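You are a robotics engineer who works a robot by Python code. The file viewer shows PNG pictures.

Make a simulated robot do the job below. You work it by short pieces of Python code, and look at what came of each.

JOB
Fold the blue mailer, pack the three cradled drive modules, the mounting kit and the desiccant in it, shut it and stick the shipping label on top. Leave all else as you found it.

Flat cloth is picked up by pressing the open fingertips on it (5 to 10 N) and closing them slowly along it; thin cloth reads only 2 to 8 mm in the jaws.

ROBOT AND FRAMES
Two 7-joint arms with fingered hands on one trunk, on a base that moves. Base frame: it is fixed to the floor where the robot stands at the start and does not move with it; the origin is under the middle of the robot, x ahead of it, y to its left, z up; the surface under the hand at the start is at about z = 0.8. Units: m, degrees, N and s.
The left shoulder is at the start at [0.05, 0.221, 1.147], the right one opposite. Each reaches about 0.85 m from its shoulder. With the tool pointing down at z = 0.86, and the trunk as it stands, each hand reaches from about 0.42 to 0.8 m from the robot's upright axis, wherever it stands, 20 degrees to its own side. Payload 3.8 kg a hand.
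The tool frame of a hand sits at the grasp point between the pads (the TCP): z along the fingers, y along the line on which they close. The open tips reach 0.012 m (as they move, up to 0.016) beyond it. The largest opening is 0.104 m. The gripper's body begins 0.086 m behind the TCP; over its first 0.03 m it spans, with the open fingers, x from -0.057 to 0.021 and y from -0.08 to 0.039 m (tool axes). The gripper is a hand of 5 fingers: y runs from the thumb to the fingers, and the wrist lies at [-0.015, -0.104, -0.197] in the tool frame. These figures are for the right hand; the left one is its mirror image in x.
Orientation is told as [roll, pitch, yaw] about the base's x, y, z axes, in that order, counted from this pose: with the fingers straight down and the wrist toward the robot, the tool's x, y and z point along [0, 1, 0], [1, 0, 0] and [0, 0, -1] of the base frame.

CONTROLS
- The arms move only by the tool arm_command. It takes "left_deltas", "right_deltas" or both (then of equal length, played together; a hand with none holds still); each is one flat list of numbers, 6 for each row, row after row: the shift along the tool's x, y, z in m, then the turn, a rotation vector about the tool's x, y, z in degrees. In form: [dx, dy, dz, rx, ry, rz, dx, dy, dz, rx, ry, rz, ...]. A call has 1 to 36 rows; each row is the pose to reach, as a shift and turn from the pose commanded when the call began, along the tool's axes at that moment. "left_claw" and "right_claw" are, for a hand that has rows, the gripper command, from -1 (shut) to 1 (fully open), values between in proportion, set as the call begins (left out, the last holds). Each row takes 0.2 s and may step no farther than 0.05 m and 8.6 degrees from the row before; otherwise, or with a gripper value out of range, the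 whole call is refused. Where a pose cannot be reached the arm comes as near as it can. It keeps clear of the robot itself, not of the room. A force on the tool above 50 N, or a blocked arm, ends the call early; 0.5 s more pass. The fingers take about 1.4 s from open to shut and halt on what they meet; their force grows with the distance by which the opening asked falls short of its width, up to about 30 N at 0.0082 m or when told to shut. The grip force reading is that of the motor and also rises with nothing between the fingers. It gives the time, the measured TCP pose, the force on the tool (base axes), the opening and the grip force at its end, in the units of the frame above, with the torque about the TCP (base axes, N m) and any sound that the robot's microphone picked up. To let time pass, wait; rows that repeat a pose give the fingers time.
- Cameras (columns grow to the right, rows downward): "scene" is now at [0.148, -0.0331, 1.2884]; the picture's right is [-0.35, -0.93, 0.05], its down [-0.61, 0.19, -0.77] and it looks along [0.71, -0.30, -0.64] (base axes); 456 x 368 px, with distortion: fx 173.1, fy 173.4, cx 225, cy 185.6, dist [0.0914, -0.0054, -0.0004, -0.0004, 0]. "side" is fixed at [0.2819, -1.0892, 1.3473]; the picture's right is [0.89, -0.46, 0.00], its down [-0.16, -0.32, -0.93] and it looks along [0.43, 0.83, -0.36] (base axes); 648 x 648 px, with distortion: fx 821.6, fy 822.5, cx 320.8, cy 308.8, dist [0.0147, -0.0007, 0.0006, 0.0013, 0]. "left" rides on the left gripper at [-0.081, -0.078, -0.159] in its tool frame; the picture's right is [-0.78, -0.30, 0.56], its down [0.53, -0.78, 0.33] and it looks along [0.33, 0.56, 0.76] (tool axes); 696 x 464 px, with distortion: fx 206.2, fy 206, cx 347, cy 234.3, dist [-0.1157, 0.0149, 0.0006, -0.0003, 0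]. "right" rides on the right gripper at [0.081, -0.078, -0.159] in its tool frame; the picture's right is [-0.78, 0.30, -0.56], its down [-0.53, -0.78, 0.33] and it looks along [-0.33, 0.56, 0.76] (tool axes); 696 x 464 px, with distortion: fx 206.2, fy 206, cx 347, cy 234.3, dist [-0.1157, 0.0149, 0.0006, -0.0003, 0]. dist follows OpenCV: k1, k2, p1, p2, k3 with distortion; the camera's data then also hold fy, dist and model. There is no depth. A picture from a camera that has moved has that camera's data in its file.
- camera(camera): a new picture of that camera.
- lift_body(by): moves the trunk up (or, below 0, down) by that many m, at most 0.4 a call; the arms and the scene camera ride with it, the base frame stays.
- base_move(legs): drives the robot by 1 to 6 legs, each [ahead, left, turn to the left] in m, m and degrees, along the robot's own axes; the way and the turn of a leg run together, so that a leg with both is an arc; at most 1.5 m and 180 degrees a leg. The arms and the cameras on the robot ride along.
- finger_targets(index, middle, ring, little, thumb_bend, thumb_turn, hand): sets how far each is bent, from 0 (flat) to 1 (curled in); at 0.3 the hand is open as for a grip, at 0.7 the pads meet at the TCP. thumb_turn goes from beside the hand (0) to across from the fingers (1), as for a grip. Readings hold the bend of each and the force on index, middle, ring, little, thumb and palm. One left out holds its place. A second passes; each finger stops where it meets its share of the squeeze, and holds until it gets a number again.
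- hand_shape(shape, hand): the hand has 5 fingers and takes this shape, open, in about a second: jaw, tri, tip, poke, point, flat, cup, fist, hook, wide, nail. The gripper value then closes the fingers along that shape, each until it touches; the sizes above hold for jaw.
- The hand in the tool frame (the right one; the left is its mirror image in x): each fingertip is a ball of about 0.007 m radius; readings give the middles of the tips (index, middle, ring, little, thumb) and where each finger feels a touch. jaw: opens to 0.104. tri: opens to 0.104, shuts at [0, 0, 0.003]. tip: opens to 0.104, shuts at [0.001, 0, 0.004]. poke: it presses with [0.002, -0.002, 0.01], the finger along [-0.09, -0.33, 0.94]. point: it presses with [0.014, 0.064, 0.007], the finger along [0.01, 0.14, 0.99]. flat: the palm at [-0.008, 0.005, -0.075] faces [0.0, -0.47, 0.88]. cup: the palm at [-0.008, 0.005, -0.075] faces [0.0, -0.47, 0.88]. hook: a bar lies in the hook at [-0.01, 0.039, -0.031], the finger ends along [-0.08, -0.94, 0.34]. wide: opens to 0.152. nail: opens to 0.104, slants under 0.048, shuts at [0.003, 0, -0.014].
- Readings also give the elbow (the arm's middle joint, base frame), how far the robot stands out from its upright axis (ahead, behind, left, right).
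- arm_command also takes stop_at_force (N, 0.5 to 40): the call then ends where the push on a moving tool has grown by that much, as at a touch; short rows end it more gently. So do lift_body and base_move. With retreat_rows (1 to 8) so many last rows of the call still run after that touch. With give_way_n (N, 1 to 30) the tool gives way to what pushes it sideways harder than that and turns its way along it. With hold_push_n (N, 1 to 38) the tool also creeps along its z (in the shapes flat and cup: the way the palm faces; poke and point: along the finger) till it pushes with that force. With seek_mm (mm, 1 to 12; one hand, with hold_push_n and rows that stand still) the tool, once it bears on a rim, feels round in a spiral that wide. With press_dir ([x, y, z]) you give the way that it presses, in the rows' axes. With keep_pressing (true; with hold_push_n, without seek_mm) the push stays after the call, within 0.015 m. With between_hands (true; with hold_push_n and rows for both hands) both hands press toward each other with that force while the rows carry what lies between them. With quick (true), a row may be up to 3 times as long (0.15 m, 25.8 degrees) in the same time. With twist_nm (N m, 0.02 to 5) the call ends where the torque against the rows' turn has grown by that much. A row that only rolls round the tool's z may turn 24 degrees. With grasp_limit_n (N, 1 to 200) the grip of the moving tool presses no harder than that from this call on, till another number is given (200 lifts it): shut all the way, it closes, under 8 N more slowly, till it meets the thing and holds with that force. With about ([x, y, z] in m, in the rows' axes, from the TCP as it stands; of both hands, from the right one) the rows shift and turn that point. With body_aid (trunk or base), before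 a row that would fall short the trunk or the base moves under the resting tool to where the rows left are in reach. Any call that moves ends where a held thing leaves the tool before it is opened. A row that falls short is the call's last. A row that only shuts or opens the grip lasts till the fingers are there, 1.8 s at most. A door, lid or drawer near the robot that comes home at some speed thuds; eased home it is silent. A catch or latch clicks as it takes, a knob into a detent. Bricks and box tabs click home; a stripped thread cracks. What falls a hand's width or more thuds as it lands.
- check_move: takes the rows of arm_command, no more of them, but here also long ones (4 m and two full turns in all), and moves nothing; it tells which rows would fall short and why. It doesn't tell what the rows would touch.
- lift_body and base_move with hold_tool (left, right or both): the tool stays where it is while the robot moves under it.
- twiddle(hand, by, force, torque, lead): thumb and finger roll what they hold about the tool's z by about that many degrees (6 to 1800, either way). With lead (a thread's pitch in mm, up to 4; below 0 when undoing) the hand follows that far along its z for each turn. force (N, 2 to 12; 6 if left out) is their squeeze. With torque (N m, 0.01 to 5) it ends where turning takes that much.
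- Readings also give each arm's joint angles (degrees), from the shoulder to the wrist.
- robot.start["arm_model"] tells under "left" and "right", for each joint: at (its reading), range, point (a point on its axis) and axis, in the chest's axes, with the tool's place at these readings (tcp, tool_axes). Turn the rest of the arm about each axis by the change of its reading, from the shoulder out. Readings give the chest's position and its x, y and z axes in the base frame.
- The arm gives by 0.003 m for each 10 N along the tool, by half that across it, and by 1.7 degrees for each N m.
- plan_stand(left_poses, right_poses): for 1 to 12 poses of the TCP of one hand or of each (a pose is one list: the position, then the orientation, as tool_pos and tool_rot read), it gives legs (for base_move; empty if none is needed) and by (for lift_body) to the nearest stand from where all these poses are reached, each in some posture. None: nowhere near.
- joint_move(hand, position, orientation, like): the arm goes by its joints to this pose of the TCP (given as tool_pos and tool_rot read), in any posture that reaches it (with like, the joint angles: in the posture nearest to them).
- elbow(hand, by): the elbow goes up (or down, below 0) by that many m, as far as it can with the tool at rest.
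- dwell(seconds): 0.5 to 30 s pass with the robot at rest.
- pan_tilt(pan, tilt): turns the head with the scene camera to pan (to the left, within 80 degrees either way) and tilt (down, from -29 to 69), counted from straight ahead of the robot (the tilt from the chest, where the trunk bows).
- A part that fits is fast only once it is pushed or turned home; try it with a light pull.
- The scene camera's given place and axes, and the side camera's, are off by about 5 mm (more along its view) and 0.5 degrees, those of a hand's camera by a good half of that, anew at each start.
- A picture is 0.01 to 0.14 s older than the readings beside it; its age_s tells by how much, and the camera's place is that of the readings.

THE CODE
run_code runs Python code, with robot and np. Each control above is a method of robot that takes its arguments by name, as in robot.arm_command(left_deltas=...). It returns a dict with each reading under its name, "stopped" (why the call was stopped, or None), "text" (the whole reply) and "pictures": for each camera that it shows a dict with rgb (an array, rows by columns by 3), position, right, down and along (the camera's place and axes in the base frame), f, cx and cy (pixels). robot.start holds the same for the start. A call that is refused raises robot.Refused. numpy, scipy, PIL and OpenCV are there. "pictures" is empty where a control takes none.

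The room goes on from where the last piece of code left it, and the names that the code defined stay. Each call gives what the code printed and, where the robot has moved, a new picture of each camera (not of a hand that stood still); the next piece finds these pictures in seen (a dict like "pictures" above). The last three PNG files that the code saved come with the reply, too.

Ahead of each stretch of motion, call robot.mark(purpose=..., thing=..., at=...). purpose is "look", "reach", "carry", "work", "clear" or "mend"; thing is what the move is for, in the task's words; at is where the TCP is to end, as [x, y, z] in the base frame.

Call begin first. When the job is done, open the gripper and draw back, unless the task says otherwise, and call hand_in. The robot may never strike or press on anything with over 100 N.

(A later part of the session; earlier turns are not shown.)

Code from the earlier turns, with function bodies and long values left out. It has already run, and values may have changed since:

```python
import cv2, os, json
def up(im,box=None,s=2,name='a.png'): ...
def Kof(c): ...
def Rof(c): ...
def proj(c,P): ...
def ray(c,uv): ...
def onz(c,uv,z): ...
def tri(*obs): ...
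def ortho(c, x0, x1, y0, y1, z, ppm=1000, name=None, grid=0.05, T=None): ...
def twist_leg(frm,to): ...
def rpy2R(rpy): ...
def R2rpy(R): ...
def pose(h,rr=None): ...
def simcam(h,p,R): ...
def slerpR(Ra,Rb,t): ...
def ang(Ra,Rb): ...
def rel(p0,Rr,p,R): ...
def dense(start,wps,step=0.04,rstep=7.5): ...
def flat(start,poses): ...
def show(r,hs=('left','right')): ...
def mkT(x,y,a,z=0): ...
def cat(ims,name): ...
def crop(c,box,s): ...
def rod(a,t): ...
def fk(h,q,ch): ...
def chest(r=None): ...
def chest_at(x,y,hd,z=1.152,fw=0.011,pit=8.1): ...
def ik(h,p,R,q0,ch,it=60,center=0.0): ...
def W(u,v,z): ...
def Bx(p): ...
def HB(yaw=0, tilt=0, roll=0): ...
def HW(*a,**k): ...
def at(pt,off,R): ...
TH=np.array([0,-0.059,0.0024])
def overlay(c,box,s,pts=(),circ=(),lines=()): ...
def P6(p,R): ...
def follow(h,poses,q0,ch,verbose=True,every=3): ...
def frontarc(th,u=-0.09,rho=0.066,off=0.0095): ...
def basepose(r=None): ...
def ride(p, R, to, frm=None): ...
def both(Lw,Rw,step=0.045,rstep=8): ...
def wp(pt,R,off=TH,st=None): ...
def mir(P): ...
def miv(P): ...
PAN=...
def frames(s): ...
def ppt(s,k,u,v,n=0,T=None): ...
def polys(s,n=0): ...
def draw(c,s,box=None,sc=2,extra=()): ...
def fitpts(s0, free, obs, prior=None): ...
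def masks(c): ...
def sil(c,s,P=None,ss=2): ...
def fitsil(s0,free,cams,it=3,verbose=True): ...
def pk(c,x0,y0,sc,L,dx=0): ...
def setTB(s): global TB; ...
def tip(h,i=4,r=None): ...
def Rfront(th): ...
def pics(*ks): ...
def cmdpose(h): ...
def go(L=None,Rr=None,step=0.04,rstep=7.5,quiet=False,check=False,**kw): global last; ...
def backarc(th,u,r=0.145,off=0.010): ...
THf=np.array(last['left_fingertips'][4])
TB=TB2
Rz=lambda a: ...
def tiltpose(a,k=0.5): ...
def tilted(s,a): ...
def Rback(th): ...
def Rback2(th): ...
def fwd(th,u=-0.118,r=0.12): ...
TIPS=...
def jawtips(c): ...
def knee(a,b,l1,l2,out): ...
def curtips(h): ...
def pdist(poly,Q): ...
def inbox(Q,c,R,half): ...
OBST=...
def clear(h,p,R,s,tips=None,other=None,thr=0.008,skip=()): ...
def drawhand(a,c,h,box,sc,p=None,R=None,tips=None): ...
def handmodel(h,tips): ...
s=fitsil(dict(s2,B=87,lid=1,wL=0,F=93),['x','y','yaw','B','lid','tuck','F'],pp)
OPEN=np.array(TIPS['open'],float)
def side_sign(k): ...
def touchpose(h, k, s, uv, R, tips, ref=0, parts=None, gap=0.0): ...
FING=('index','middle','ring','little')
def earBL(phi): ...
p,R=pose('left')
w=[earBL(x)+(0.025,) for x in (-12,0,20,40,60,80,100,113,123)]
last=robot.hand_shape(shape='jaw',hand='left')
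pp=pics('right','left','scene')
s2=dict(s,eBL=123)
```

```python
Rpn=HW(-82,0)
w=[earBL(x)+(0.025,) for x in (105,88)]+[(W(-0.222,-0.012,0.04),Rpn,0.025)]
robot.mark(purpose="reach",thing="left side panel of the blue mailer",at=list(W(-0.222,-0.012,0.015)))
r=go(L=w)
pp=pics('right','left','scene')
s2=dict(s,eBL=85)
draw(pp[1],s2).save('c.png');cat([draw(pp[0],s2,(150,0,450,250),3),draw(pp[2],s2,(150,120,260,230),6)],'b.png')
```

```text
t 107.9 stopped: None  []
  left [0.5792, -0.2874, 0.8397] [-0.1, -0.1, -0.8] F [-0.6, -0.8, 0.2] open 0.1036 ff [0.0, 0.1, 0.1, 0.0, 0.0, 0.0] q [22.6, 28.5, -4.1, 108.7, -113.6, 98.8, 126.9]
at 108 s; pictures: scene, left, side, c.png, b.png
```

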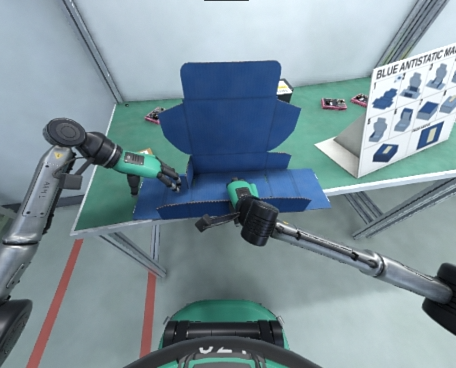

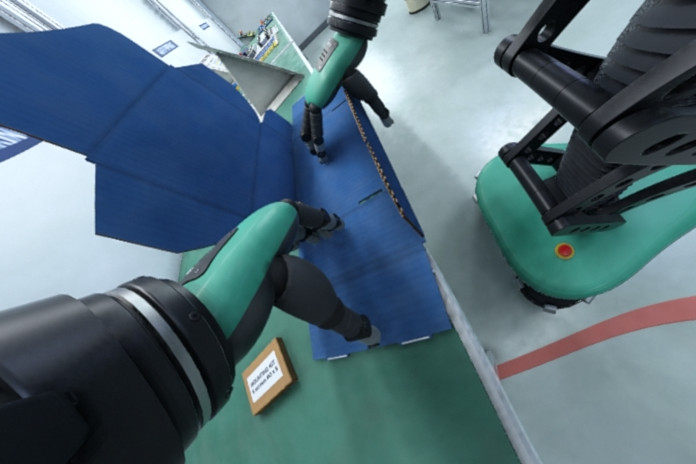

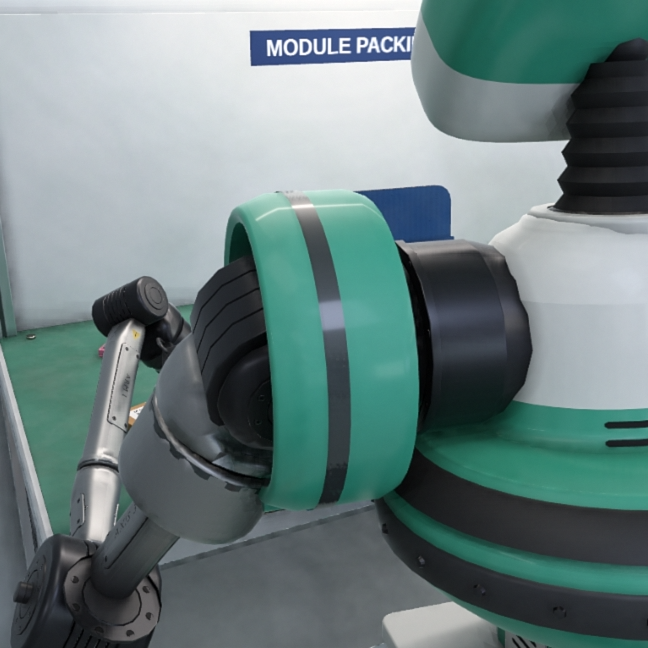

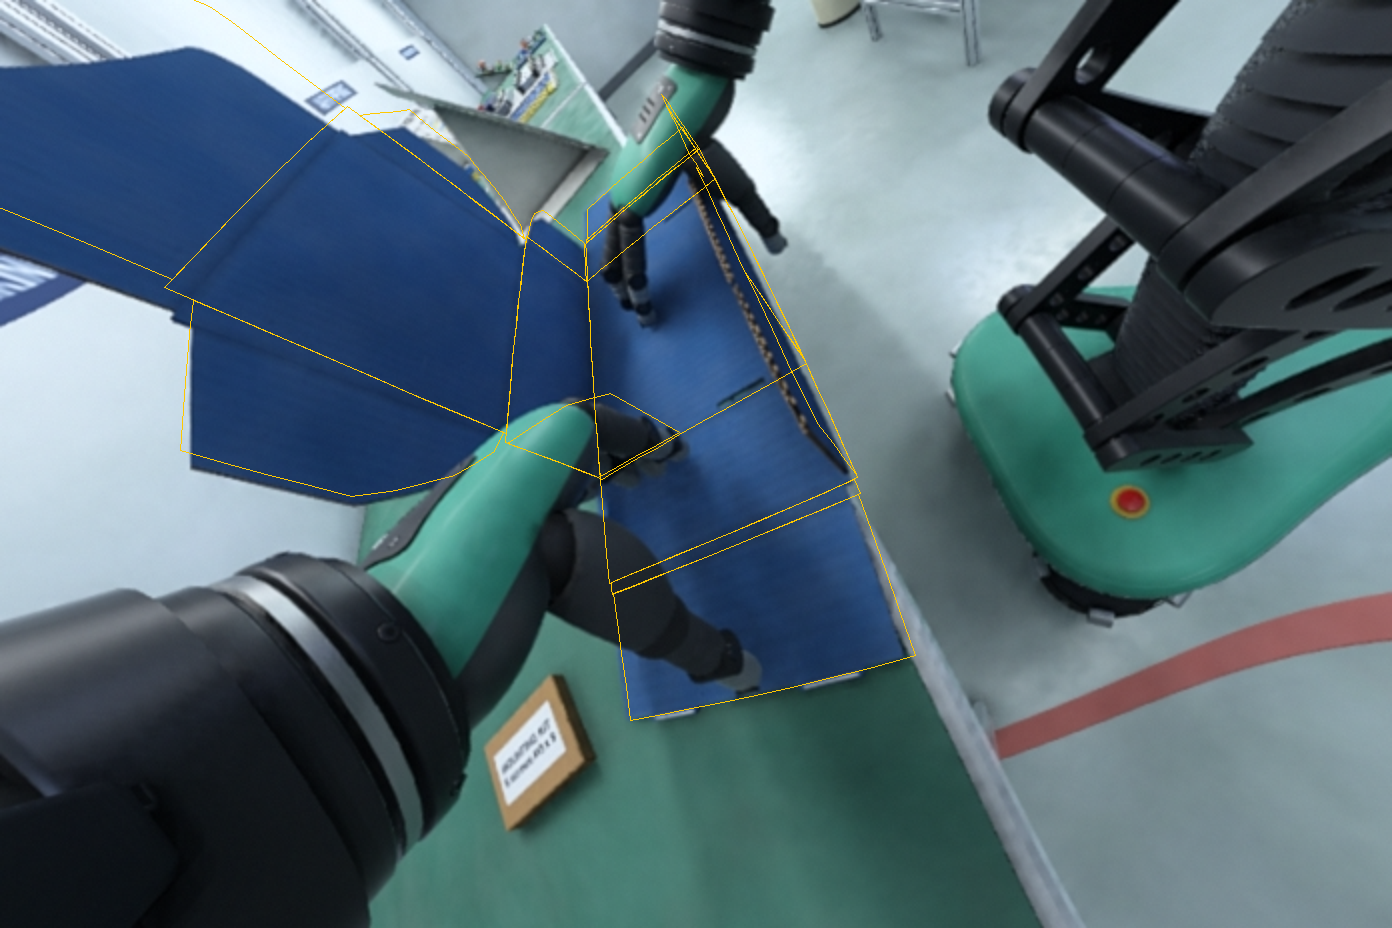

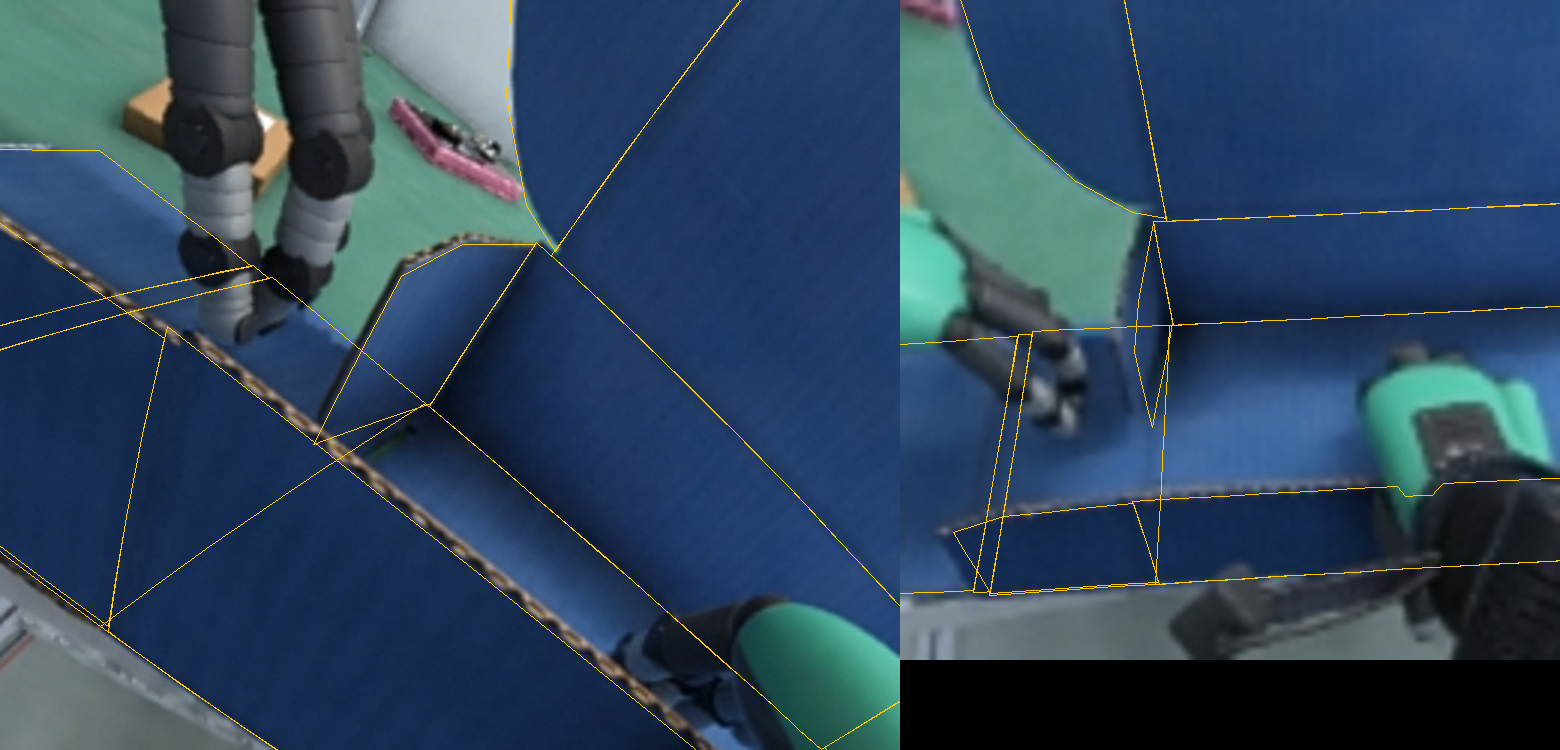

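```python
s.update(eBL=83,B=84.5,F=88)
pr,Rr_=pose('right');b=Bx(pr)
TBn=mkT(0.80,-0.311,-1.4,0.8);TBo=TB.copy()
robot.mark(purpose="carry",thing="blue mailer, square to the bench's edge",at=list((TBn@np.array([-0.222,-0.012,0.014,1]))[:3]))
r=go(L=[(W(-0.222,-0.012,0.016),Rpn,0.008)],Rr=[(W(b[0],b[1]-0.006,b[2]+0.02),Rr_,0.013),(W(b[0],b[1]-0.008,0.06),HW(3,8),0.03),(W(b[0]+0.005,b[1]-0.005,0.115),HW(8,4),0.03)])
last=robot.arm_command(left_deltas=[0]*6*2,hold_push_n=6);show(last,['left'])
pl_,Rl=cmdpose('left');pb=Bx(pl_);Rb=TB[:3,:3].T@Rl
TB=TBn
r=go(L=[(W(*pb),TB[:3,:3]@Rb)],step=0.008,rstep=2,hold_push_n=6)
pp=pics('right','left','scene')
s=fitsil(dict(s,x=0.8,y=-0.311,yaw=-1.5),['x','y','yaw','B','lid','F'],pp)
draw(pp[1],s).save('c.png');cat([draw(pp[0],s,(0,0,600,400),1.6),draw(pp[2],s,(110,50,340,240),3)],'b.png')
```

```text
t 110.3 stopped: None  []
  left [0.5802, -0.2902, 0.8172] [-0.4, 0.0, -0.8] F [0.1, 1.5, -0.2] open 0.1036 ff [0.0, 0.0, 0.0, 0.0, 0.0, 0.0] q [20.2, 27.5, -4.2, 107.5, -115.3, 96.9, 124.4]
  right [0.801, -0.3596, 0.9086] [0.4, -1.2, 88.8] F [-0.2, 0.4, 0.0] open 0.0945 ff [0.0, 0.1, 0.0, 0.0, 0.0, 0.1] q [47.1, 30.9, -51.7, 131.8, 24.1, -99.9, 53.7]
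t 111.2 stopped: None  []
  left [0.5798, -0.2898, 0.8152] [0.0, -0.3, -0.9] F [-1.1, -0.7, 3.5] open 0.1036 ff [0.0, 4.7, 0.1, 0.0, 0.0, 0.0] q [19.8, 27.5, -4.2, 107.3, -115.3, 96.2, 123.7]
t 112.6 stopped: None  []
  left [0.5787, -0.3182, 0.8134] [0.5, -0.4, 6.6] F [1.0, 1.9, 4.3] open 0.1038 ff [0.1, 4.6, 0.0, 0.0, 0.0, 0.0] q [11.1, 27.4, -0.8, 117.0, -118.8, 92.7, 131.2]
{'x': 0.7996, 'y': -0.317, 'yaw': -8.6, 'B': 84.5, 'lid': -1.2, 'F': 74.1} 26.41
at 113 s; pictures: scene, right, left, side, c.png, b.png
```

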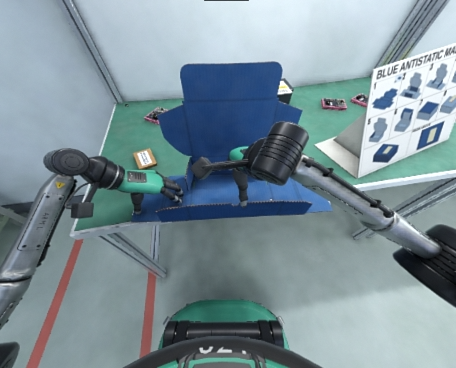

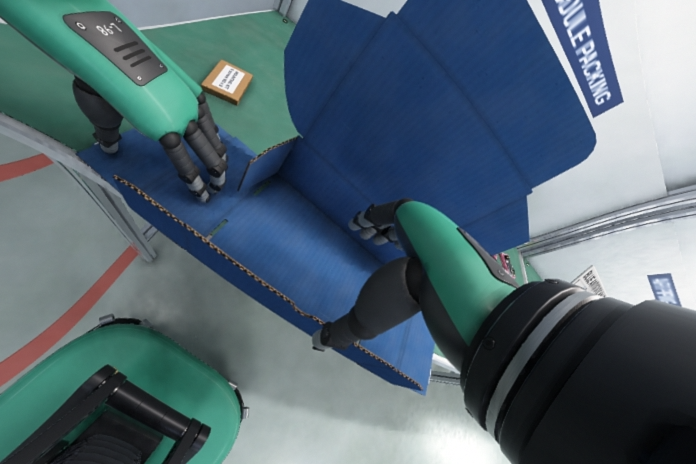

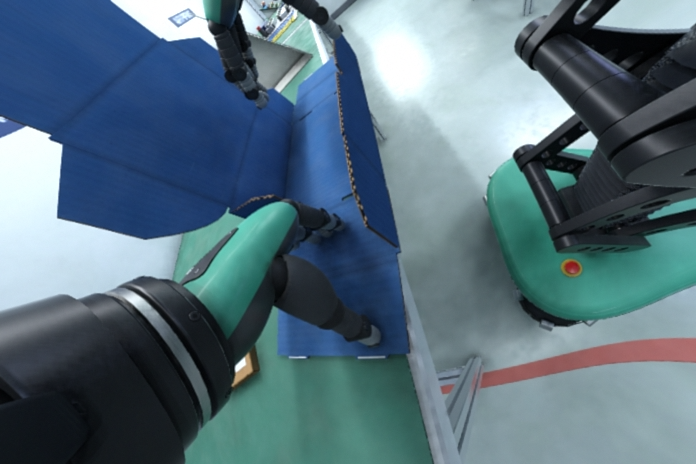

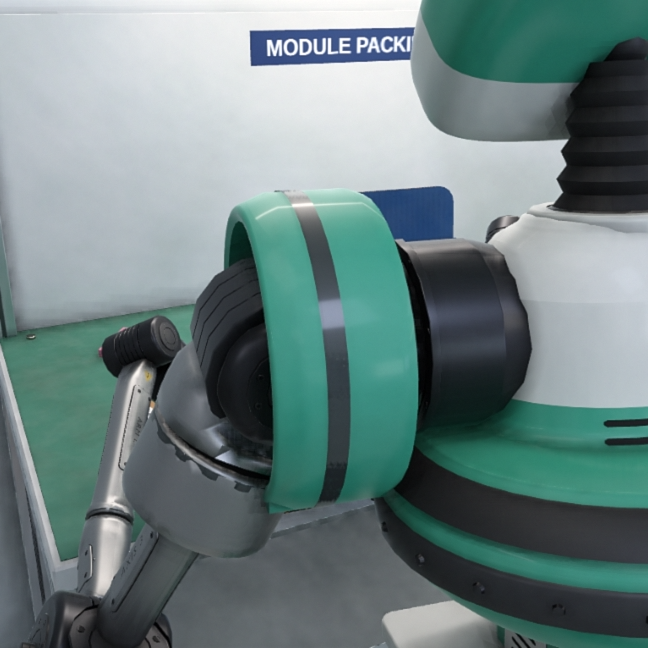

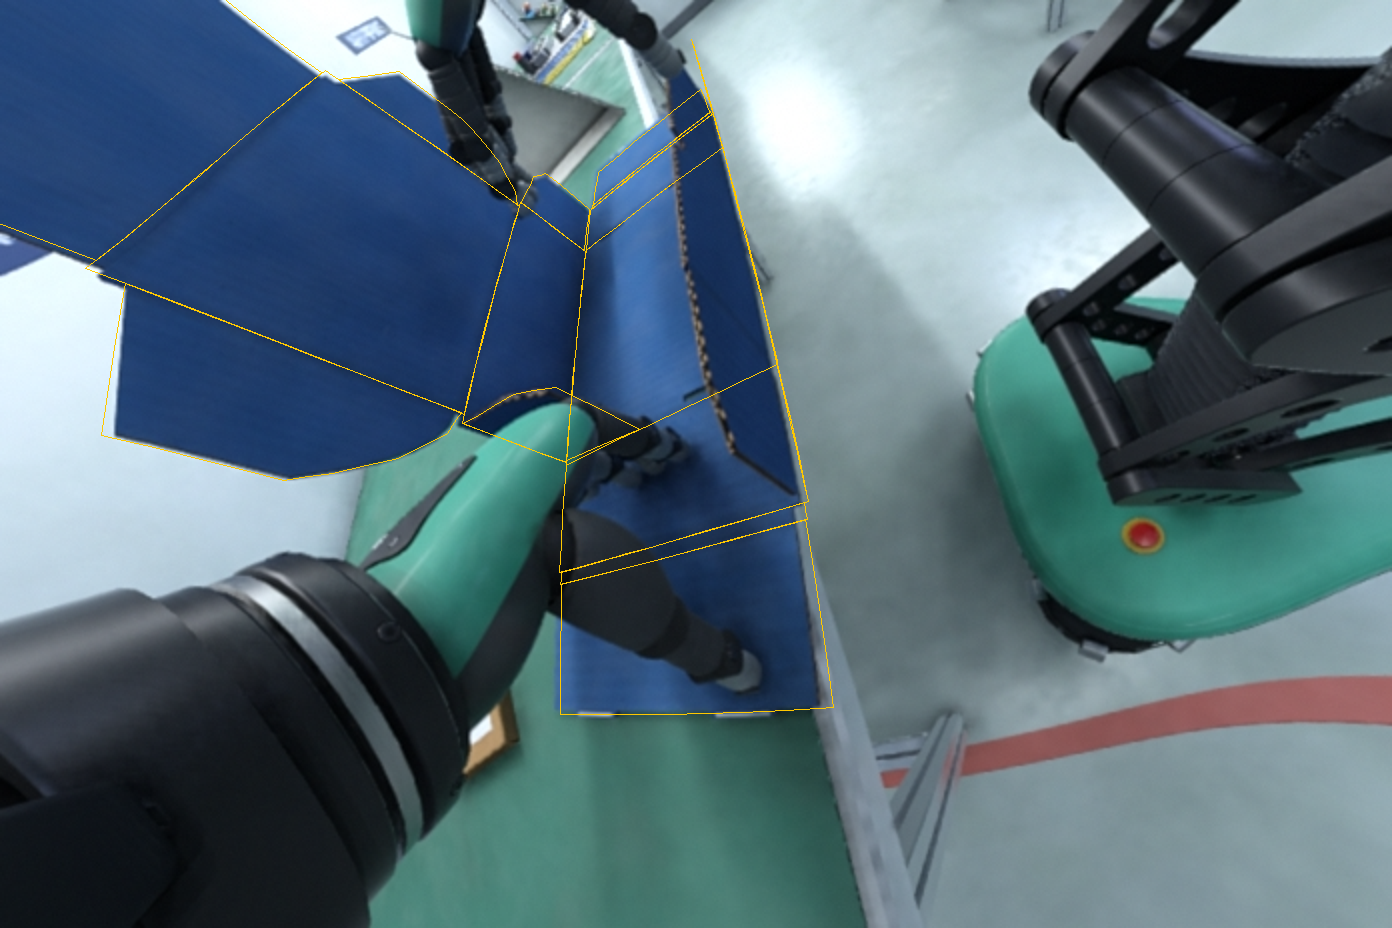

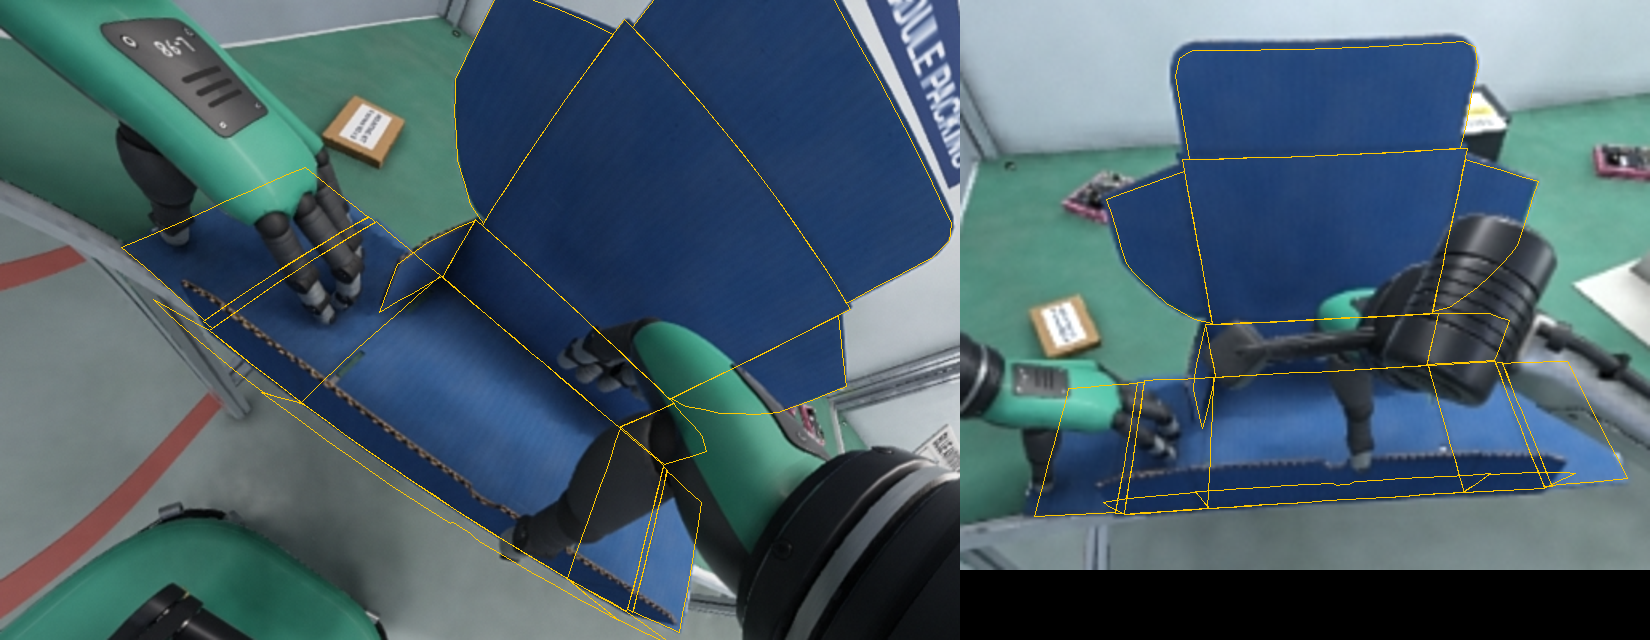

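```python
s=fitsil(dict(s,F=88,y=-0.314),['x','y','yaw','B'],pp);setTB(s)
print(Bx(tip('left')),Bx(tip('left',1)))
T06=jawtips(-0.6)
wr=[(W(0.04,0.005,0.115),HW(30)),(W(0.055,0.012,0.05),HW(36),0.035),(W(0.055,0.012,0.018),HW(36),0.018)]
print([clear('right',p,R,s,T06) for p,R in dense(pose('right'),wr)])
tb=Bx(tip('left'));Rd=HW(-78,-13)
print(clear('left',*wp(W(-0.272,-0.02,0.011),Rd),s),clear('left',*wp(W(-0.272,-0.062,0.011),Rd),dict(s,yaw=s['yaw']+7)))
```

```text
{'x': 0.7996, 'y': -0.317, 'yaw': -8.6, 'B': 84.5} 26.28
[-0.2756 -0.0493  0.0106] [-0.1621 -0.0069  0.0107]
[[], [], [], [], [], [], [], [('base', 'middle', 4), ('table', 'middle', 7)]]
[('eBL', 'middleP', 4), ('sL', 'middle', -9), ('iL', 'thumb', 0), ('table', 'middle', -24)] [('sL', 'middle', -9), ('iL', 'thumb', 0), ('table', 'middle', -24)]
at 113 s; pictures: none, as the robot has not moved
```

```python
s['y']=-0.314;s['yaw']=-8.8;setTB(s)
Rd=HW(-78,4)
wr=[(W(0.04,0.005,0.115),HW(30)),(W(0.055,0.012,0.05),HW(36),0.035),(W(0.055,0.012,0.017),HW(36),0.018)]
wl=[wp(W(-0.276,-0.047,0.022),Rd,TH,0.006),wp(W(-0.272,-0.015,0.022),Rd,TH,0.012),wp(W(-0.272,-0.015,0.013),Rd,TH,0.005)]
robot.mark(purpose="carry",thing="blue mailer, square to the bench's edge",at=list(wp(W(-0.27,-0.058,0.011),Rd)[0]))
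r=go(L=wl,Rr=wr,right_claw=-0.6)
last=robot.arm_command(right_deltas=[0]*6*2,hold_push_n=6,keep_pressing=True);show(last,['right'])
last=robot.arm_command(left_deltas=[0]*6*2,hold_push_n=6);show(last,['left']);print(last.get('left_touch'))
pl_,Rl=cmdpose('left');piv=W(0.055,0.012,0)
w=[(piv+Rz(a)@(pl_-piv),Rz(a*0.5)@Rl) for a in (1.5,3,4.5,6,7.5)]
r=go(L=w,hold_push_n=6);print(last.get('left_touch'))
pp=pics('right','left','scene')
s=fitsil(dict(s,x=0.8,y=-0.318,yaw=-2),['x','y','yaw','B'],pp)
draw(pp[1],s).save('c.png');cat([draw(pp[0],s,(0,0,600,400),1.6),draw(pp[2],s,(110,50,340,240),3)],'b.png')
```

```text
t 114.8 stopped: None  []
  left [0.5887, -0.2837, 0.8183] [-0.7, -3.8, 3.0] F [-0.6, 0.2, -0.7] open 0.1038 ff [0.0, 0.1, 0.0, 0.0, 0.0, 0.0] q [19.1, 26.7, -2.8, 107.2, -114.3, 93.5, 126.3]
  right [0.8559, -0.3122, 0.819] [0.0, 0.6, 117.3] F [0.3, 0.4, 0.6] open 0.02 ff [0.0, 0.1, 0.0, 0.1, 0.0, 0.1] q [40.6, 41.1, -46.6, 114.1, 44.5, -67.4, 12.9]
t 115.7 stopped: None  []
  right [0.8551, -0.311, 0.8151] [-0.1, 0.1, 117.3] F [1.1, 0.9, 5.0] open 0.0207 ff [1.6, 0.4, 0.0, 0.0, 4.2, 0.0] q [40.2, 41.0, -46.7, 113.9, 44.0, -66.8, 12.9]
t 116.6 stopped: None  []
  left [0.588, -0.2856, 0.8149] [-0.8, -3.5, 3.1] F [-0.1, 0.4, 3.0] open 0.1036 ff [0.0, 0.1, 0.0, 0.1, 2.3, 0.0] q [18.8, 26.7, -3.0, 106.9, -114.5, 93.1, 125.9]
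[None, None, None, None, [-0.0003, -0.0608, 0.007]]
t 118.1 stopped: None  []
  left [0.5872, -0.3183, 0.8118] [-0.5, -3.2, 7.0] F [0.0, 2.6, 5.3] open 0.0985 ff [0.1, 0.1, 0.0, 0.0, 5.7, 0.1] q [10.6, 27.2, -0.6, 116.3, -116.6, 91.0, 131.0]
[None, None, None, None, [-0.0007, -0.0622, 0.007]]
{'x': 0.8008, 'y': -0.3277, 'yaw': -4.4, 'B': 81.9} 19.18
at 118 s; pictures: scene, right, left, side, c.png, b.png
```

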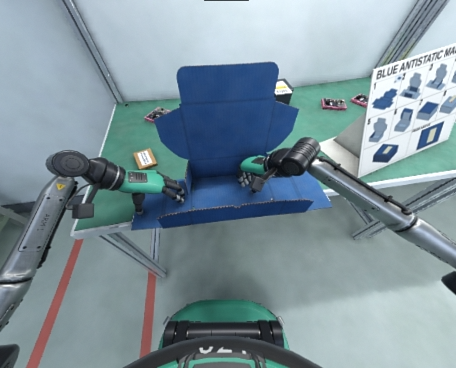

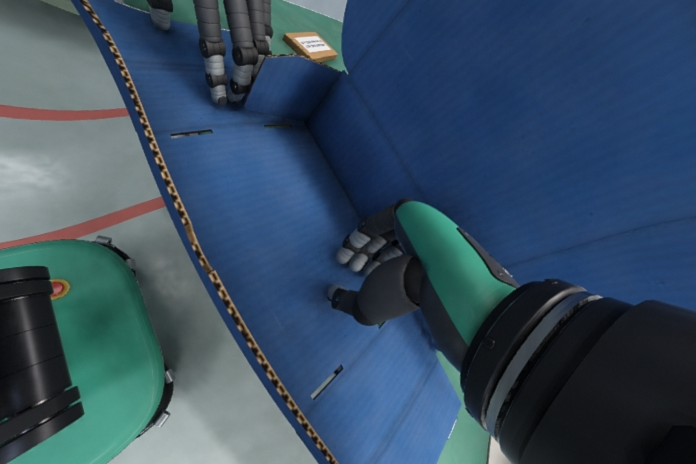

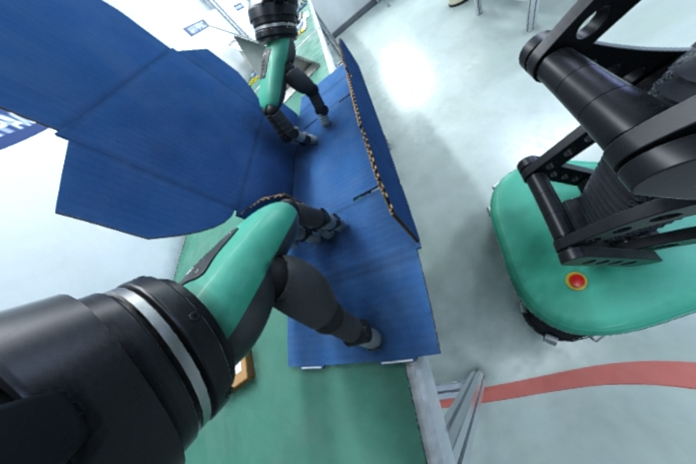

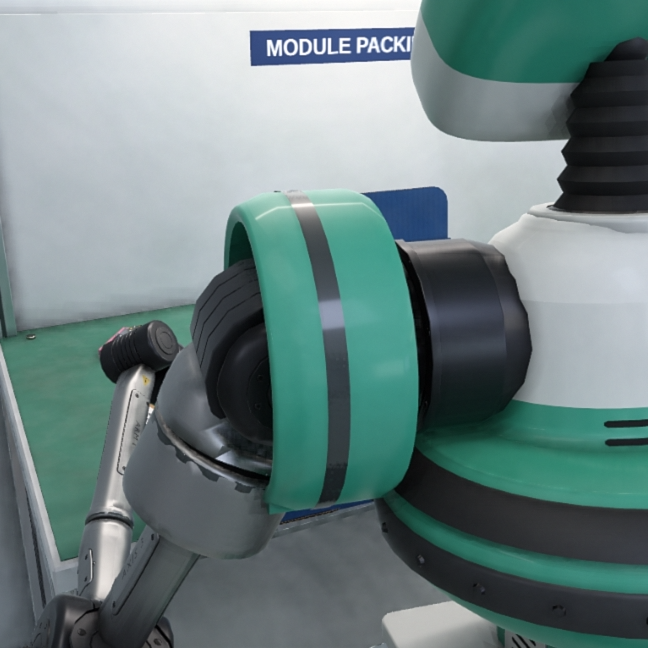

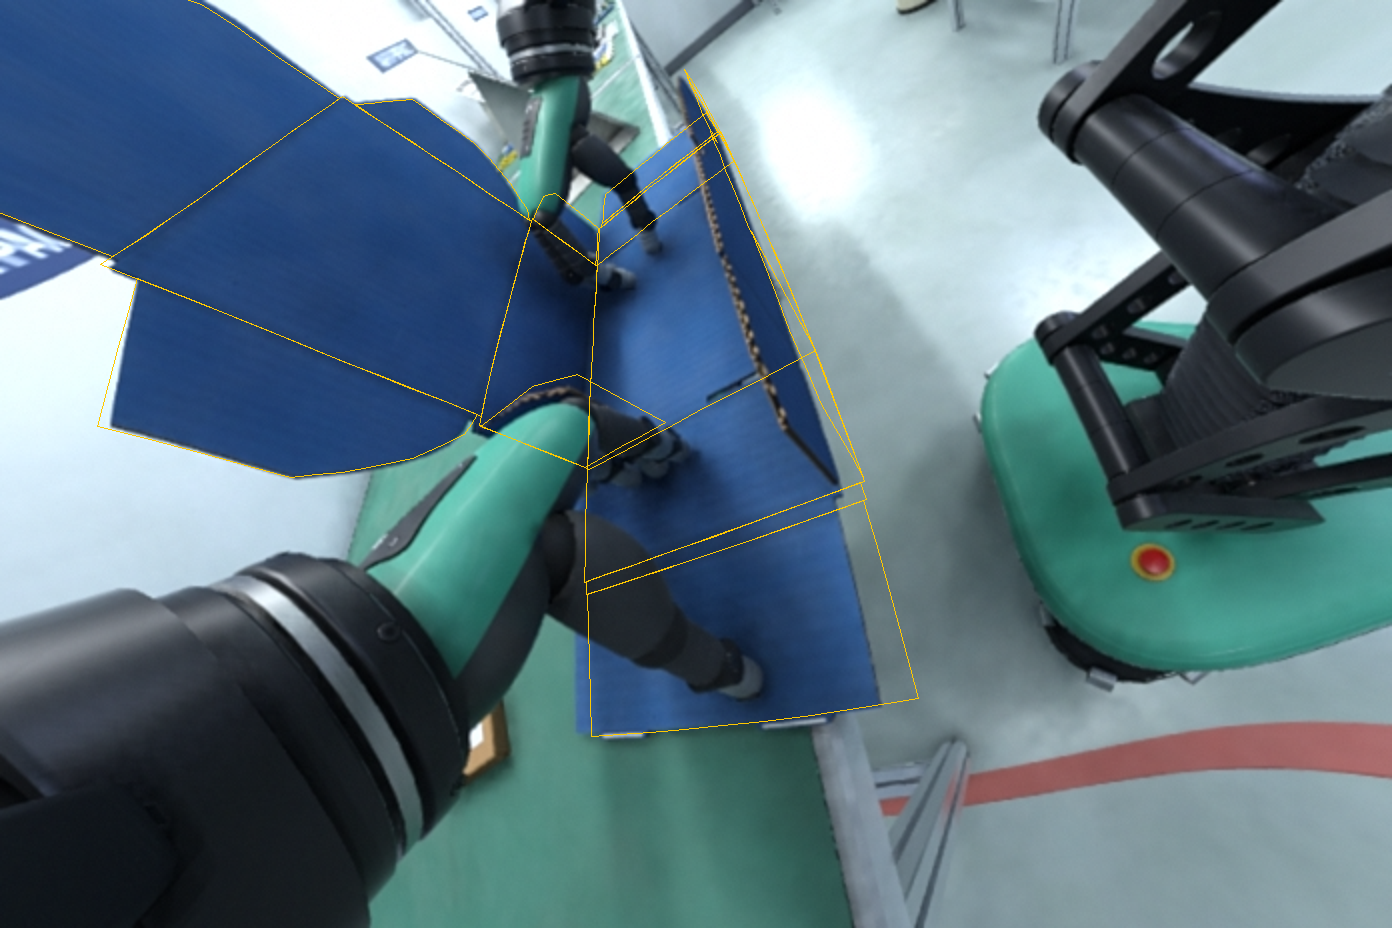

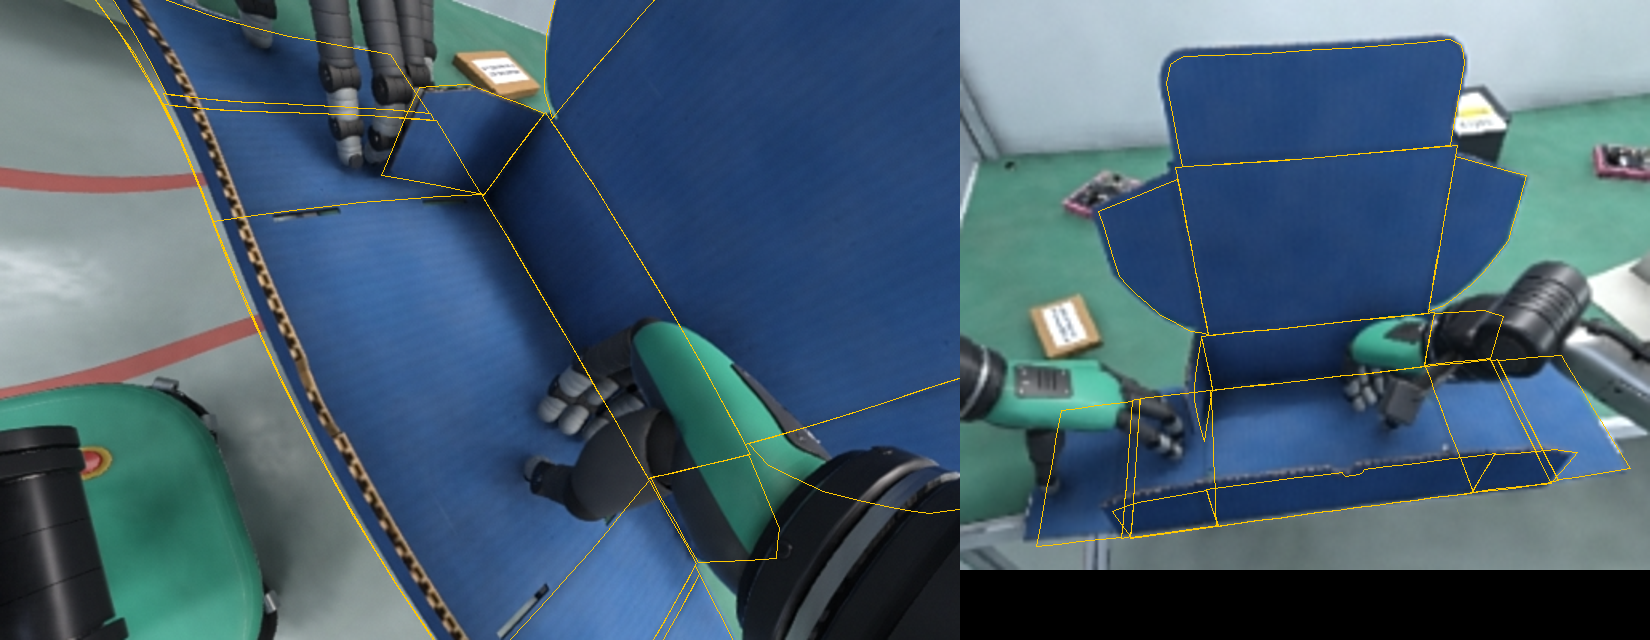

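```python
def masks(c):
    h=cv2.cvtColor(c['rgb'],cv2.COLOR_RGB2HSV).astype(int)
    blue=(h[...,0]>=100)&(h[...,0]<=120)&(h[...,1]>95)&(h[...,2]>30)
    green=(h[...,0]>=60)&(h[...,0]<=88)&(h[...,1]>45)&(h[...,1]<135)&(h[...,2]>45)
    light=(h[...,1]<50)&(h[...,2]>120)
    return blue,green|light
obs=pk(pp[1],0,0,2,[('iL',-0.289,-0.078,881,707),('iL',-0.289,0.078,577,732),('base',-0.122,-0.027,708,398),('wL',-0.187,0.295,112,426),('eFL',-0.205,-0.145,786,430),('eFL',-0.205,-0.09,836,484)])
obs+=pk(pp[0],0,0,1.6,[('base',-0.122,-0.062,274,216),('base',-0.122,-0.027,340,210),('base',-0.122,0.027,424,202),('base',0.122,-0.062,500,636),('base',0.122,-0.027,547,586),('F',0.01,-0.162,342,437),('F',-0.01,-0.162,300,357),('eBL',-0.205,0.145,421,88),('B',-0.125,0.161,547,114)])
s1=fitpts(s,['x','y','yaw','F','B','lid','eBL','eFL'],obs)
s2=fitsil(s1,['x','y','yaw','B','lid'],pp)
draw(pp[1],s1).save('c.png');draw(pp[0],s1).save('b.png')
```

```text
{'x': 0.8013, 'y': -0.3235, 'yaw': -5.7, 'F': 89.5, 'B': 85.4, 'lid': -5.7, 'eBL': 78.2, 'eFL': 1.5} res [[3.4, 0.6], [0.2, 0.6], [1.9, 0.0], [-4.8, 0.8], [-0.3, -2.3], [0.2, 1.3], [2.9, 1.1], [2.8, 0.4], [1.8, 1.5], [-1.1, 0.3], [0.1, 0.5], [-3.7, -4.7], [1.7, 2.0], [-0.6, 0.2], [1.8, 0.7]]
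{'x': 0.8002, 'y': -0.325, 'yaw': -5.4, 'B': 85.4, 'lid': -5.7} 28.39
at 118 s; pictures: c.png, b.png
```

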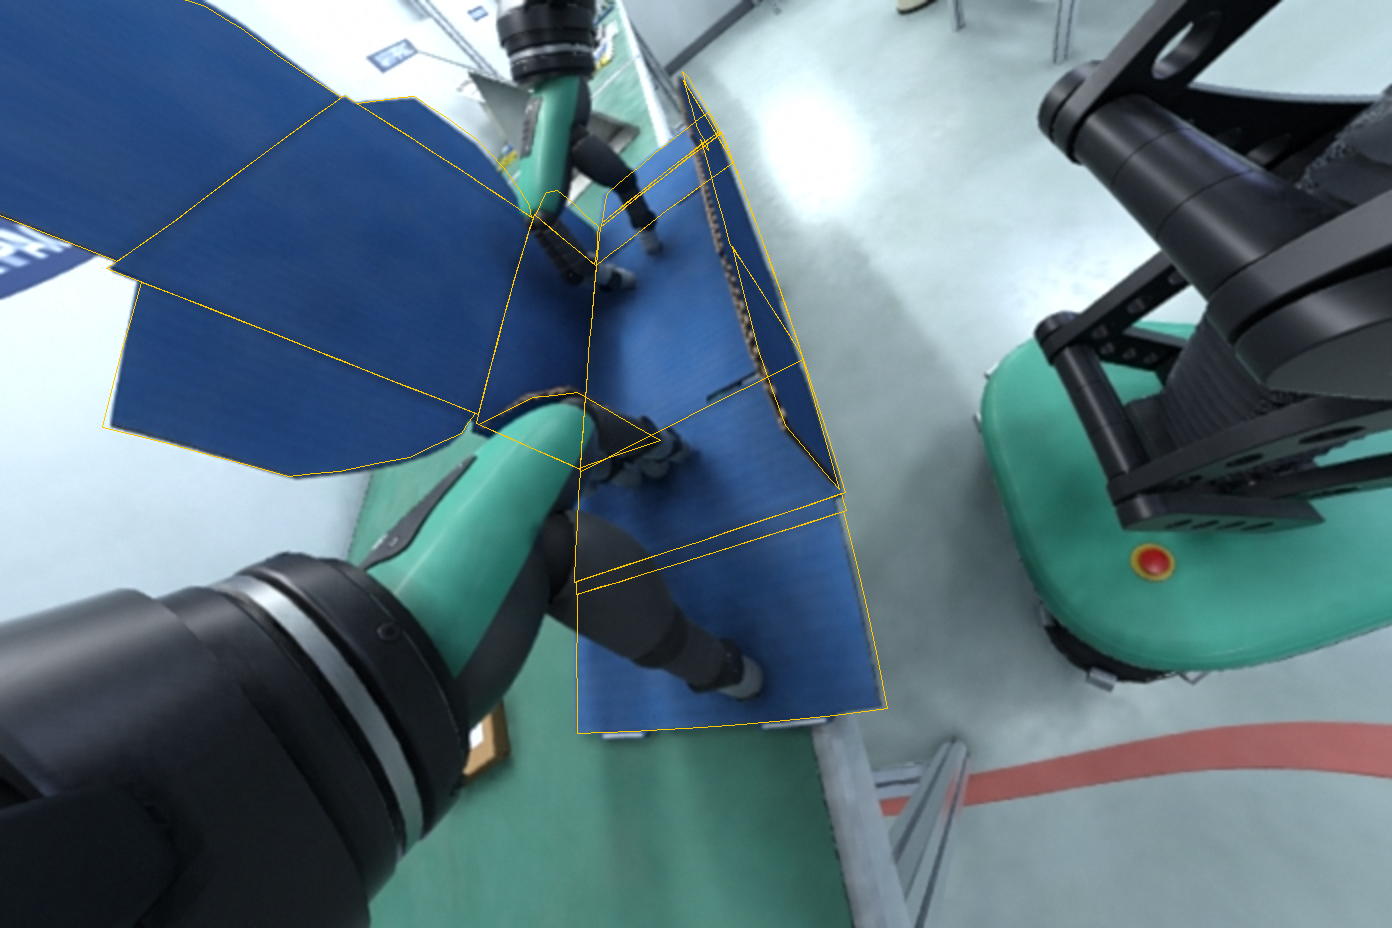

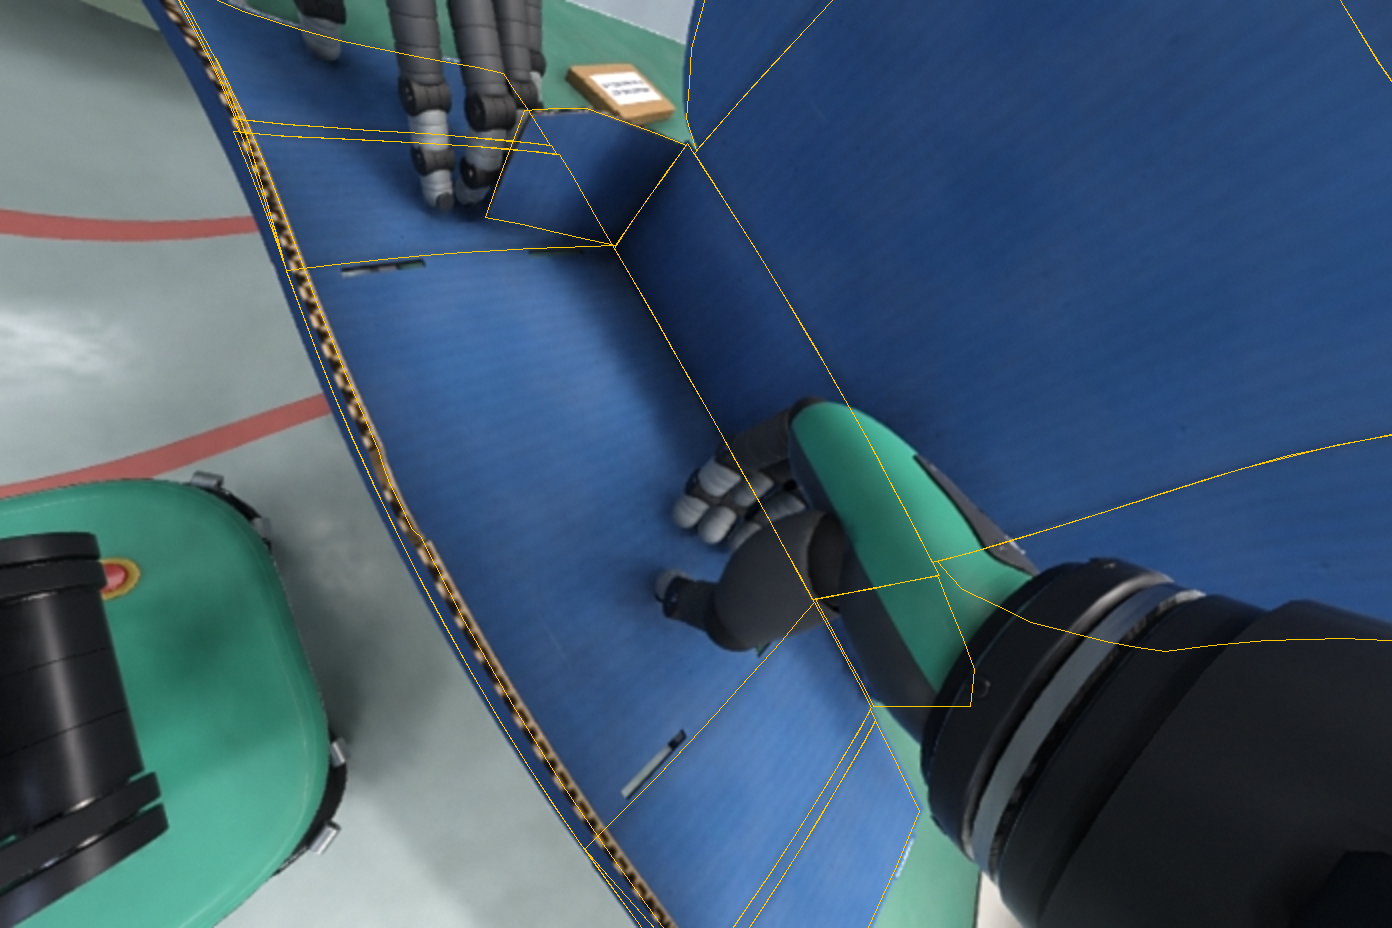

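```python
s=dict(s1,x=0.801,y=-0.324,yaw=-5.6,eFL=0,eBL=80,lid=-3,B=84);setTB(s)
def earFL(phi):
    R=HW(-88-max(0,phi-60)*0.15,0)
    rad=np.interp(phi,[0,45,90,125],[0.064,0.064,0.066,0.075])
    return touchpose('left','eFL',dict(s,eFL=phi),(-0.125-rad,-0.084-0.04),R,OPEN,2,FING)
for phi in (-12,0,20,40,60,80,100,115,128):
    p,R=earFL(phi);print(phi,Bx(p+R@(OPEN[0]*[-1,1,1])),Bx(p+R@(OPEN[2]*[-1,1,1])),clear('left',p,R,dict(s,eFL=max(phi,0),eBL=80),OPEN))
```

```text
-12 [-0.1833 -0.1557  0.0381] [-0.1825 -0.1216  0.0411] []
0 [-0.1898 -0.1419  0.0383] [-0.189  -0.1079  0.0413] [('eFL', 'little', 0)]
20 [-0.1931 -0.1163  0.0385] [-0.1923 -0.0822  0.0415] [('eFL', 'little', 0)]
40 [-0.1861 -0.0907  0.0388] [-0.1853 -0.0566  0.0418] [('eFL', 'little', 0)]
60 [-0.169  -0.0687  0.039 ] [-0.1682 -0.0346  0.042 ] [('eFL', 'little', 0)]
80 [-0.1488 -0.0555  0.0391] [-0.1462 -0.0216  0.0421] [('eFL', 'middleP', 0)]
100 [-0.1322 -0.048   0.0392] [-0.1279 -0.0142  0.0422] [('eFL', 'middleP', 0), ('eBL', 'little', 4)]
115 [-0.1168 -0.0445  0.0392] [-0.1112 -0.0109  0.0422] [('eFL', 'middleP', 0)]
128 [-0.1046 -0.0439  0.0392] [-0.0977 -0.0105  0.0422] [('eFL', 'indexP', 0)]
at 118 s; pictures: none, as the robot has not moved
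```

```python
ed=np.array([0.79,-0.365,0]);cy_=ed+Rz(-1.9)@np.array([0.2,0.35,0])
OBST['table']=(np.array([cy_[0],cy_[1],0.782]),Rz(-1.9),np.array([0.64,0.35,0.018]))
def earFL(phi):
    R=HW(-58,42)
    return touchpose('left','eFL',dict(s,eFL=phi),(-0.125-0.063,-0.084-0.026),R,OPEN,4,('thumb',))
for phi in (-14,0,30,60,90,110,128):
    p,R=earFL(phi);print(phi,Bx(p+R@TH),clear('left',p,R,dict(s,eFL=max(phi,0)),OPEN))
ML=np.array([-1,1,1.])
def sidestate(a):
    # a: total turn of the inner panel
    lead=np.interp(a,[0,30,112],[0,18,22]) if a>0 else 0
    if a<=112: return dict(sL=a-lead,pL=lead/2,iL=lead/2)
    return dict(sL=90,pL=(a-90)/2,iL=(a-90)/2)
def sideL(a,tips=OPEN):
    yaw=np.interp(a,[-15,15,60,112,150],[-20,-22,-55,-82,-88]);tl=np.interp(a,[-15,15,60,112,150,180],[66,66,58,46,38,30])
    v=np.interp(a,[-15,10,40,112,170],[-0.068,-0.068,-0.058,-0.035,-0.02])
    return touchpose('left','iL',dict(s,eFL=90,eBL=90,**sidestate(a)),(-0.268,v),HW(yaw,tl),tips,0,FING)
for a in (-15,-5,0,10,20,35,50,70,90,112,130,150,170,180):
    p,R=sideL(a);ss=dict(s,eFL=88,eBL=88,**sidestate(max(a,0)));print(a,Bx(p+R@(OPEN[0]*ML)),Bx(p+R@TH),clear('left',p,R,ss,OPEN))
```

```text
-14 [-0.1836 -0.1086  0.027 ] []
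0 [-0.1878 -0.0936  0.0271] [('eFL', 'thumb', 0)]
30 [-0.1841 -0.0608  0.0274] [('eFL', 'thumb', 0)]
60 [-0.1645 -0.0343  0.0277] [('eFL', 'thumb', 0)]
90 [-0.1343 -0.0211  0.0278] [('eFL', 'thumb', 0)]
110 [-0.1122 -0.0217  0.0278] [('eFL', 'thumb', 0)]
128 [-0.0935 -0.0286  0.0277] [('eFL', 'thumb', 0)]
-15 [-0.2558 -0.068  -0.0625] [-0.2779 -0.1112 -0.1692] []
-5 [-0.2653 -0.068  -0.0352] [-0.2879 -0.1109 -0.1418] [('table', 'ring', -10)]
0 [-0.268 -0.068 -0.021] [-0.2909 -0.1108 -0.1276] [('iL', 'middle', 0), ('table', 'ring', -10)]
10 [-0.2698 -0.068   0.0011] [-0.2931 -0.1105 -0.1055] [('iL', 'middle', 0), ('table', 'middle', -5)]
20 [-0.2682 -0.0647  0.0207] [-0.2952 -0.1069 -0.0852] [('iL', 'index', 0)]
35 [-0.2601 -0.0597  0.0501] [-0.2976 -0.0999 -0.0533] [('iL', 'index', 0)]
50 [-0.242  -0.0548  0.0833] [-0.29   -0.0904 -0.0175] [('iL', 'index', 0)]
70 [-0.2082 -0.0484  0.1168] [-0.2688 -0.0762  0.0205] [('iL', 'index', 0)]
90 [-0.1652 -0.042   0.1372] [-0.2369 -0.061   0.0465] [('iL', 'index', 0)]
112 [-0.1131 -0.035   0.1416] [-0.1949 -0.0404  0.0579] [('iL', 'index', 0)]
130 [-0.0961 -0.0303  0.1348] [-0.1833 -0.0322  0.0567] [('iL', 'index', 0)]
150 [-0.0807 -0.0252  0.1222] [-0.1735 -0.0224  0.0507] [('iL', 'middle', 0)]
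170 [-0.0702 -0.02    0.1044] [-0.1691 -0.0175  0.0417] [('iL', 'middle', 0)]
180 [-0.0673 -0.02    0.0947] [-0.1691 -0.0176  0.0367] [('iL', 'middle', 0)]
at 118 s; pictures: none, as the robot has not moved
```

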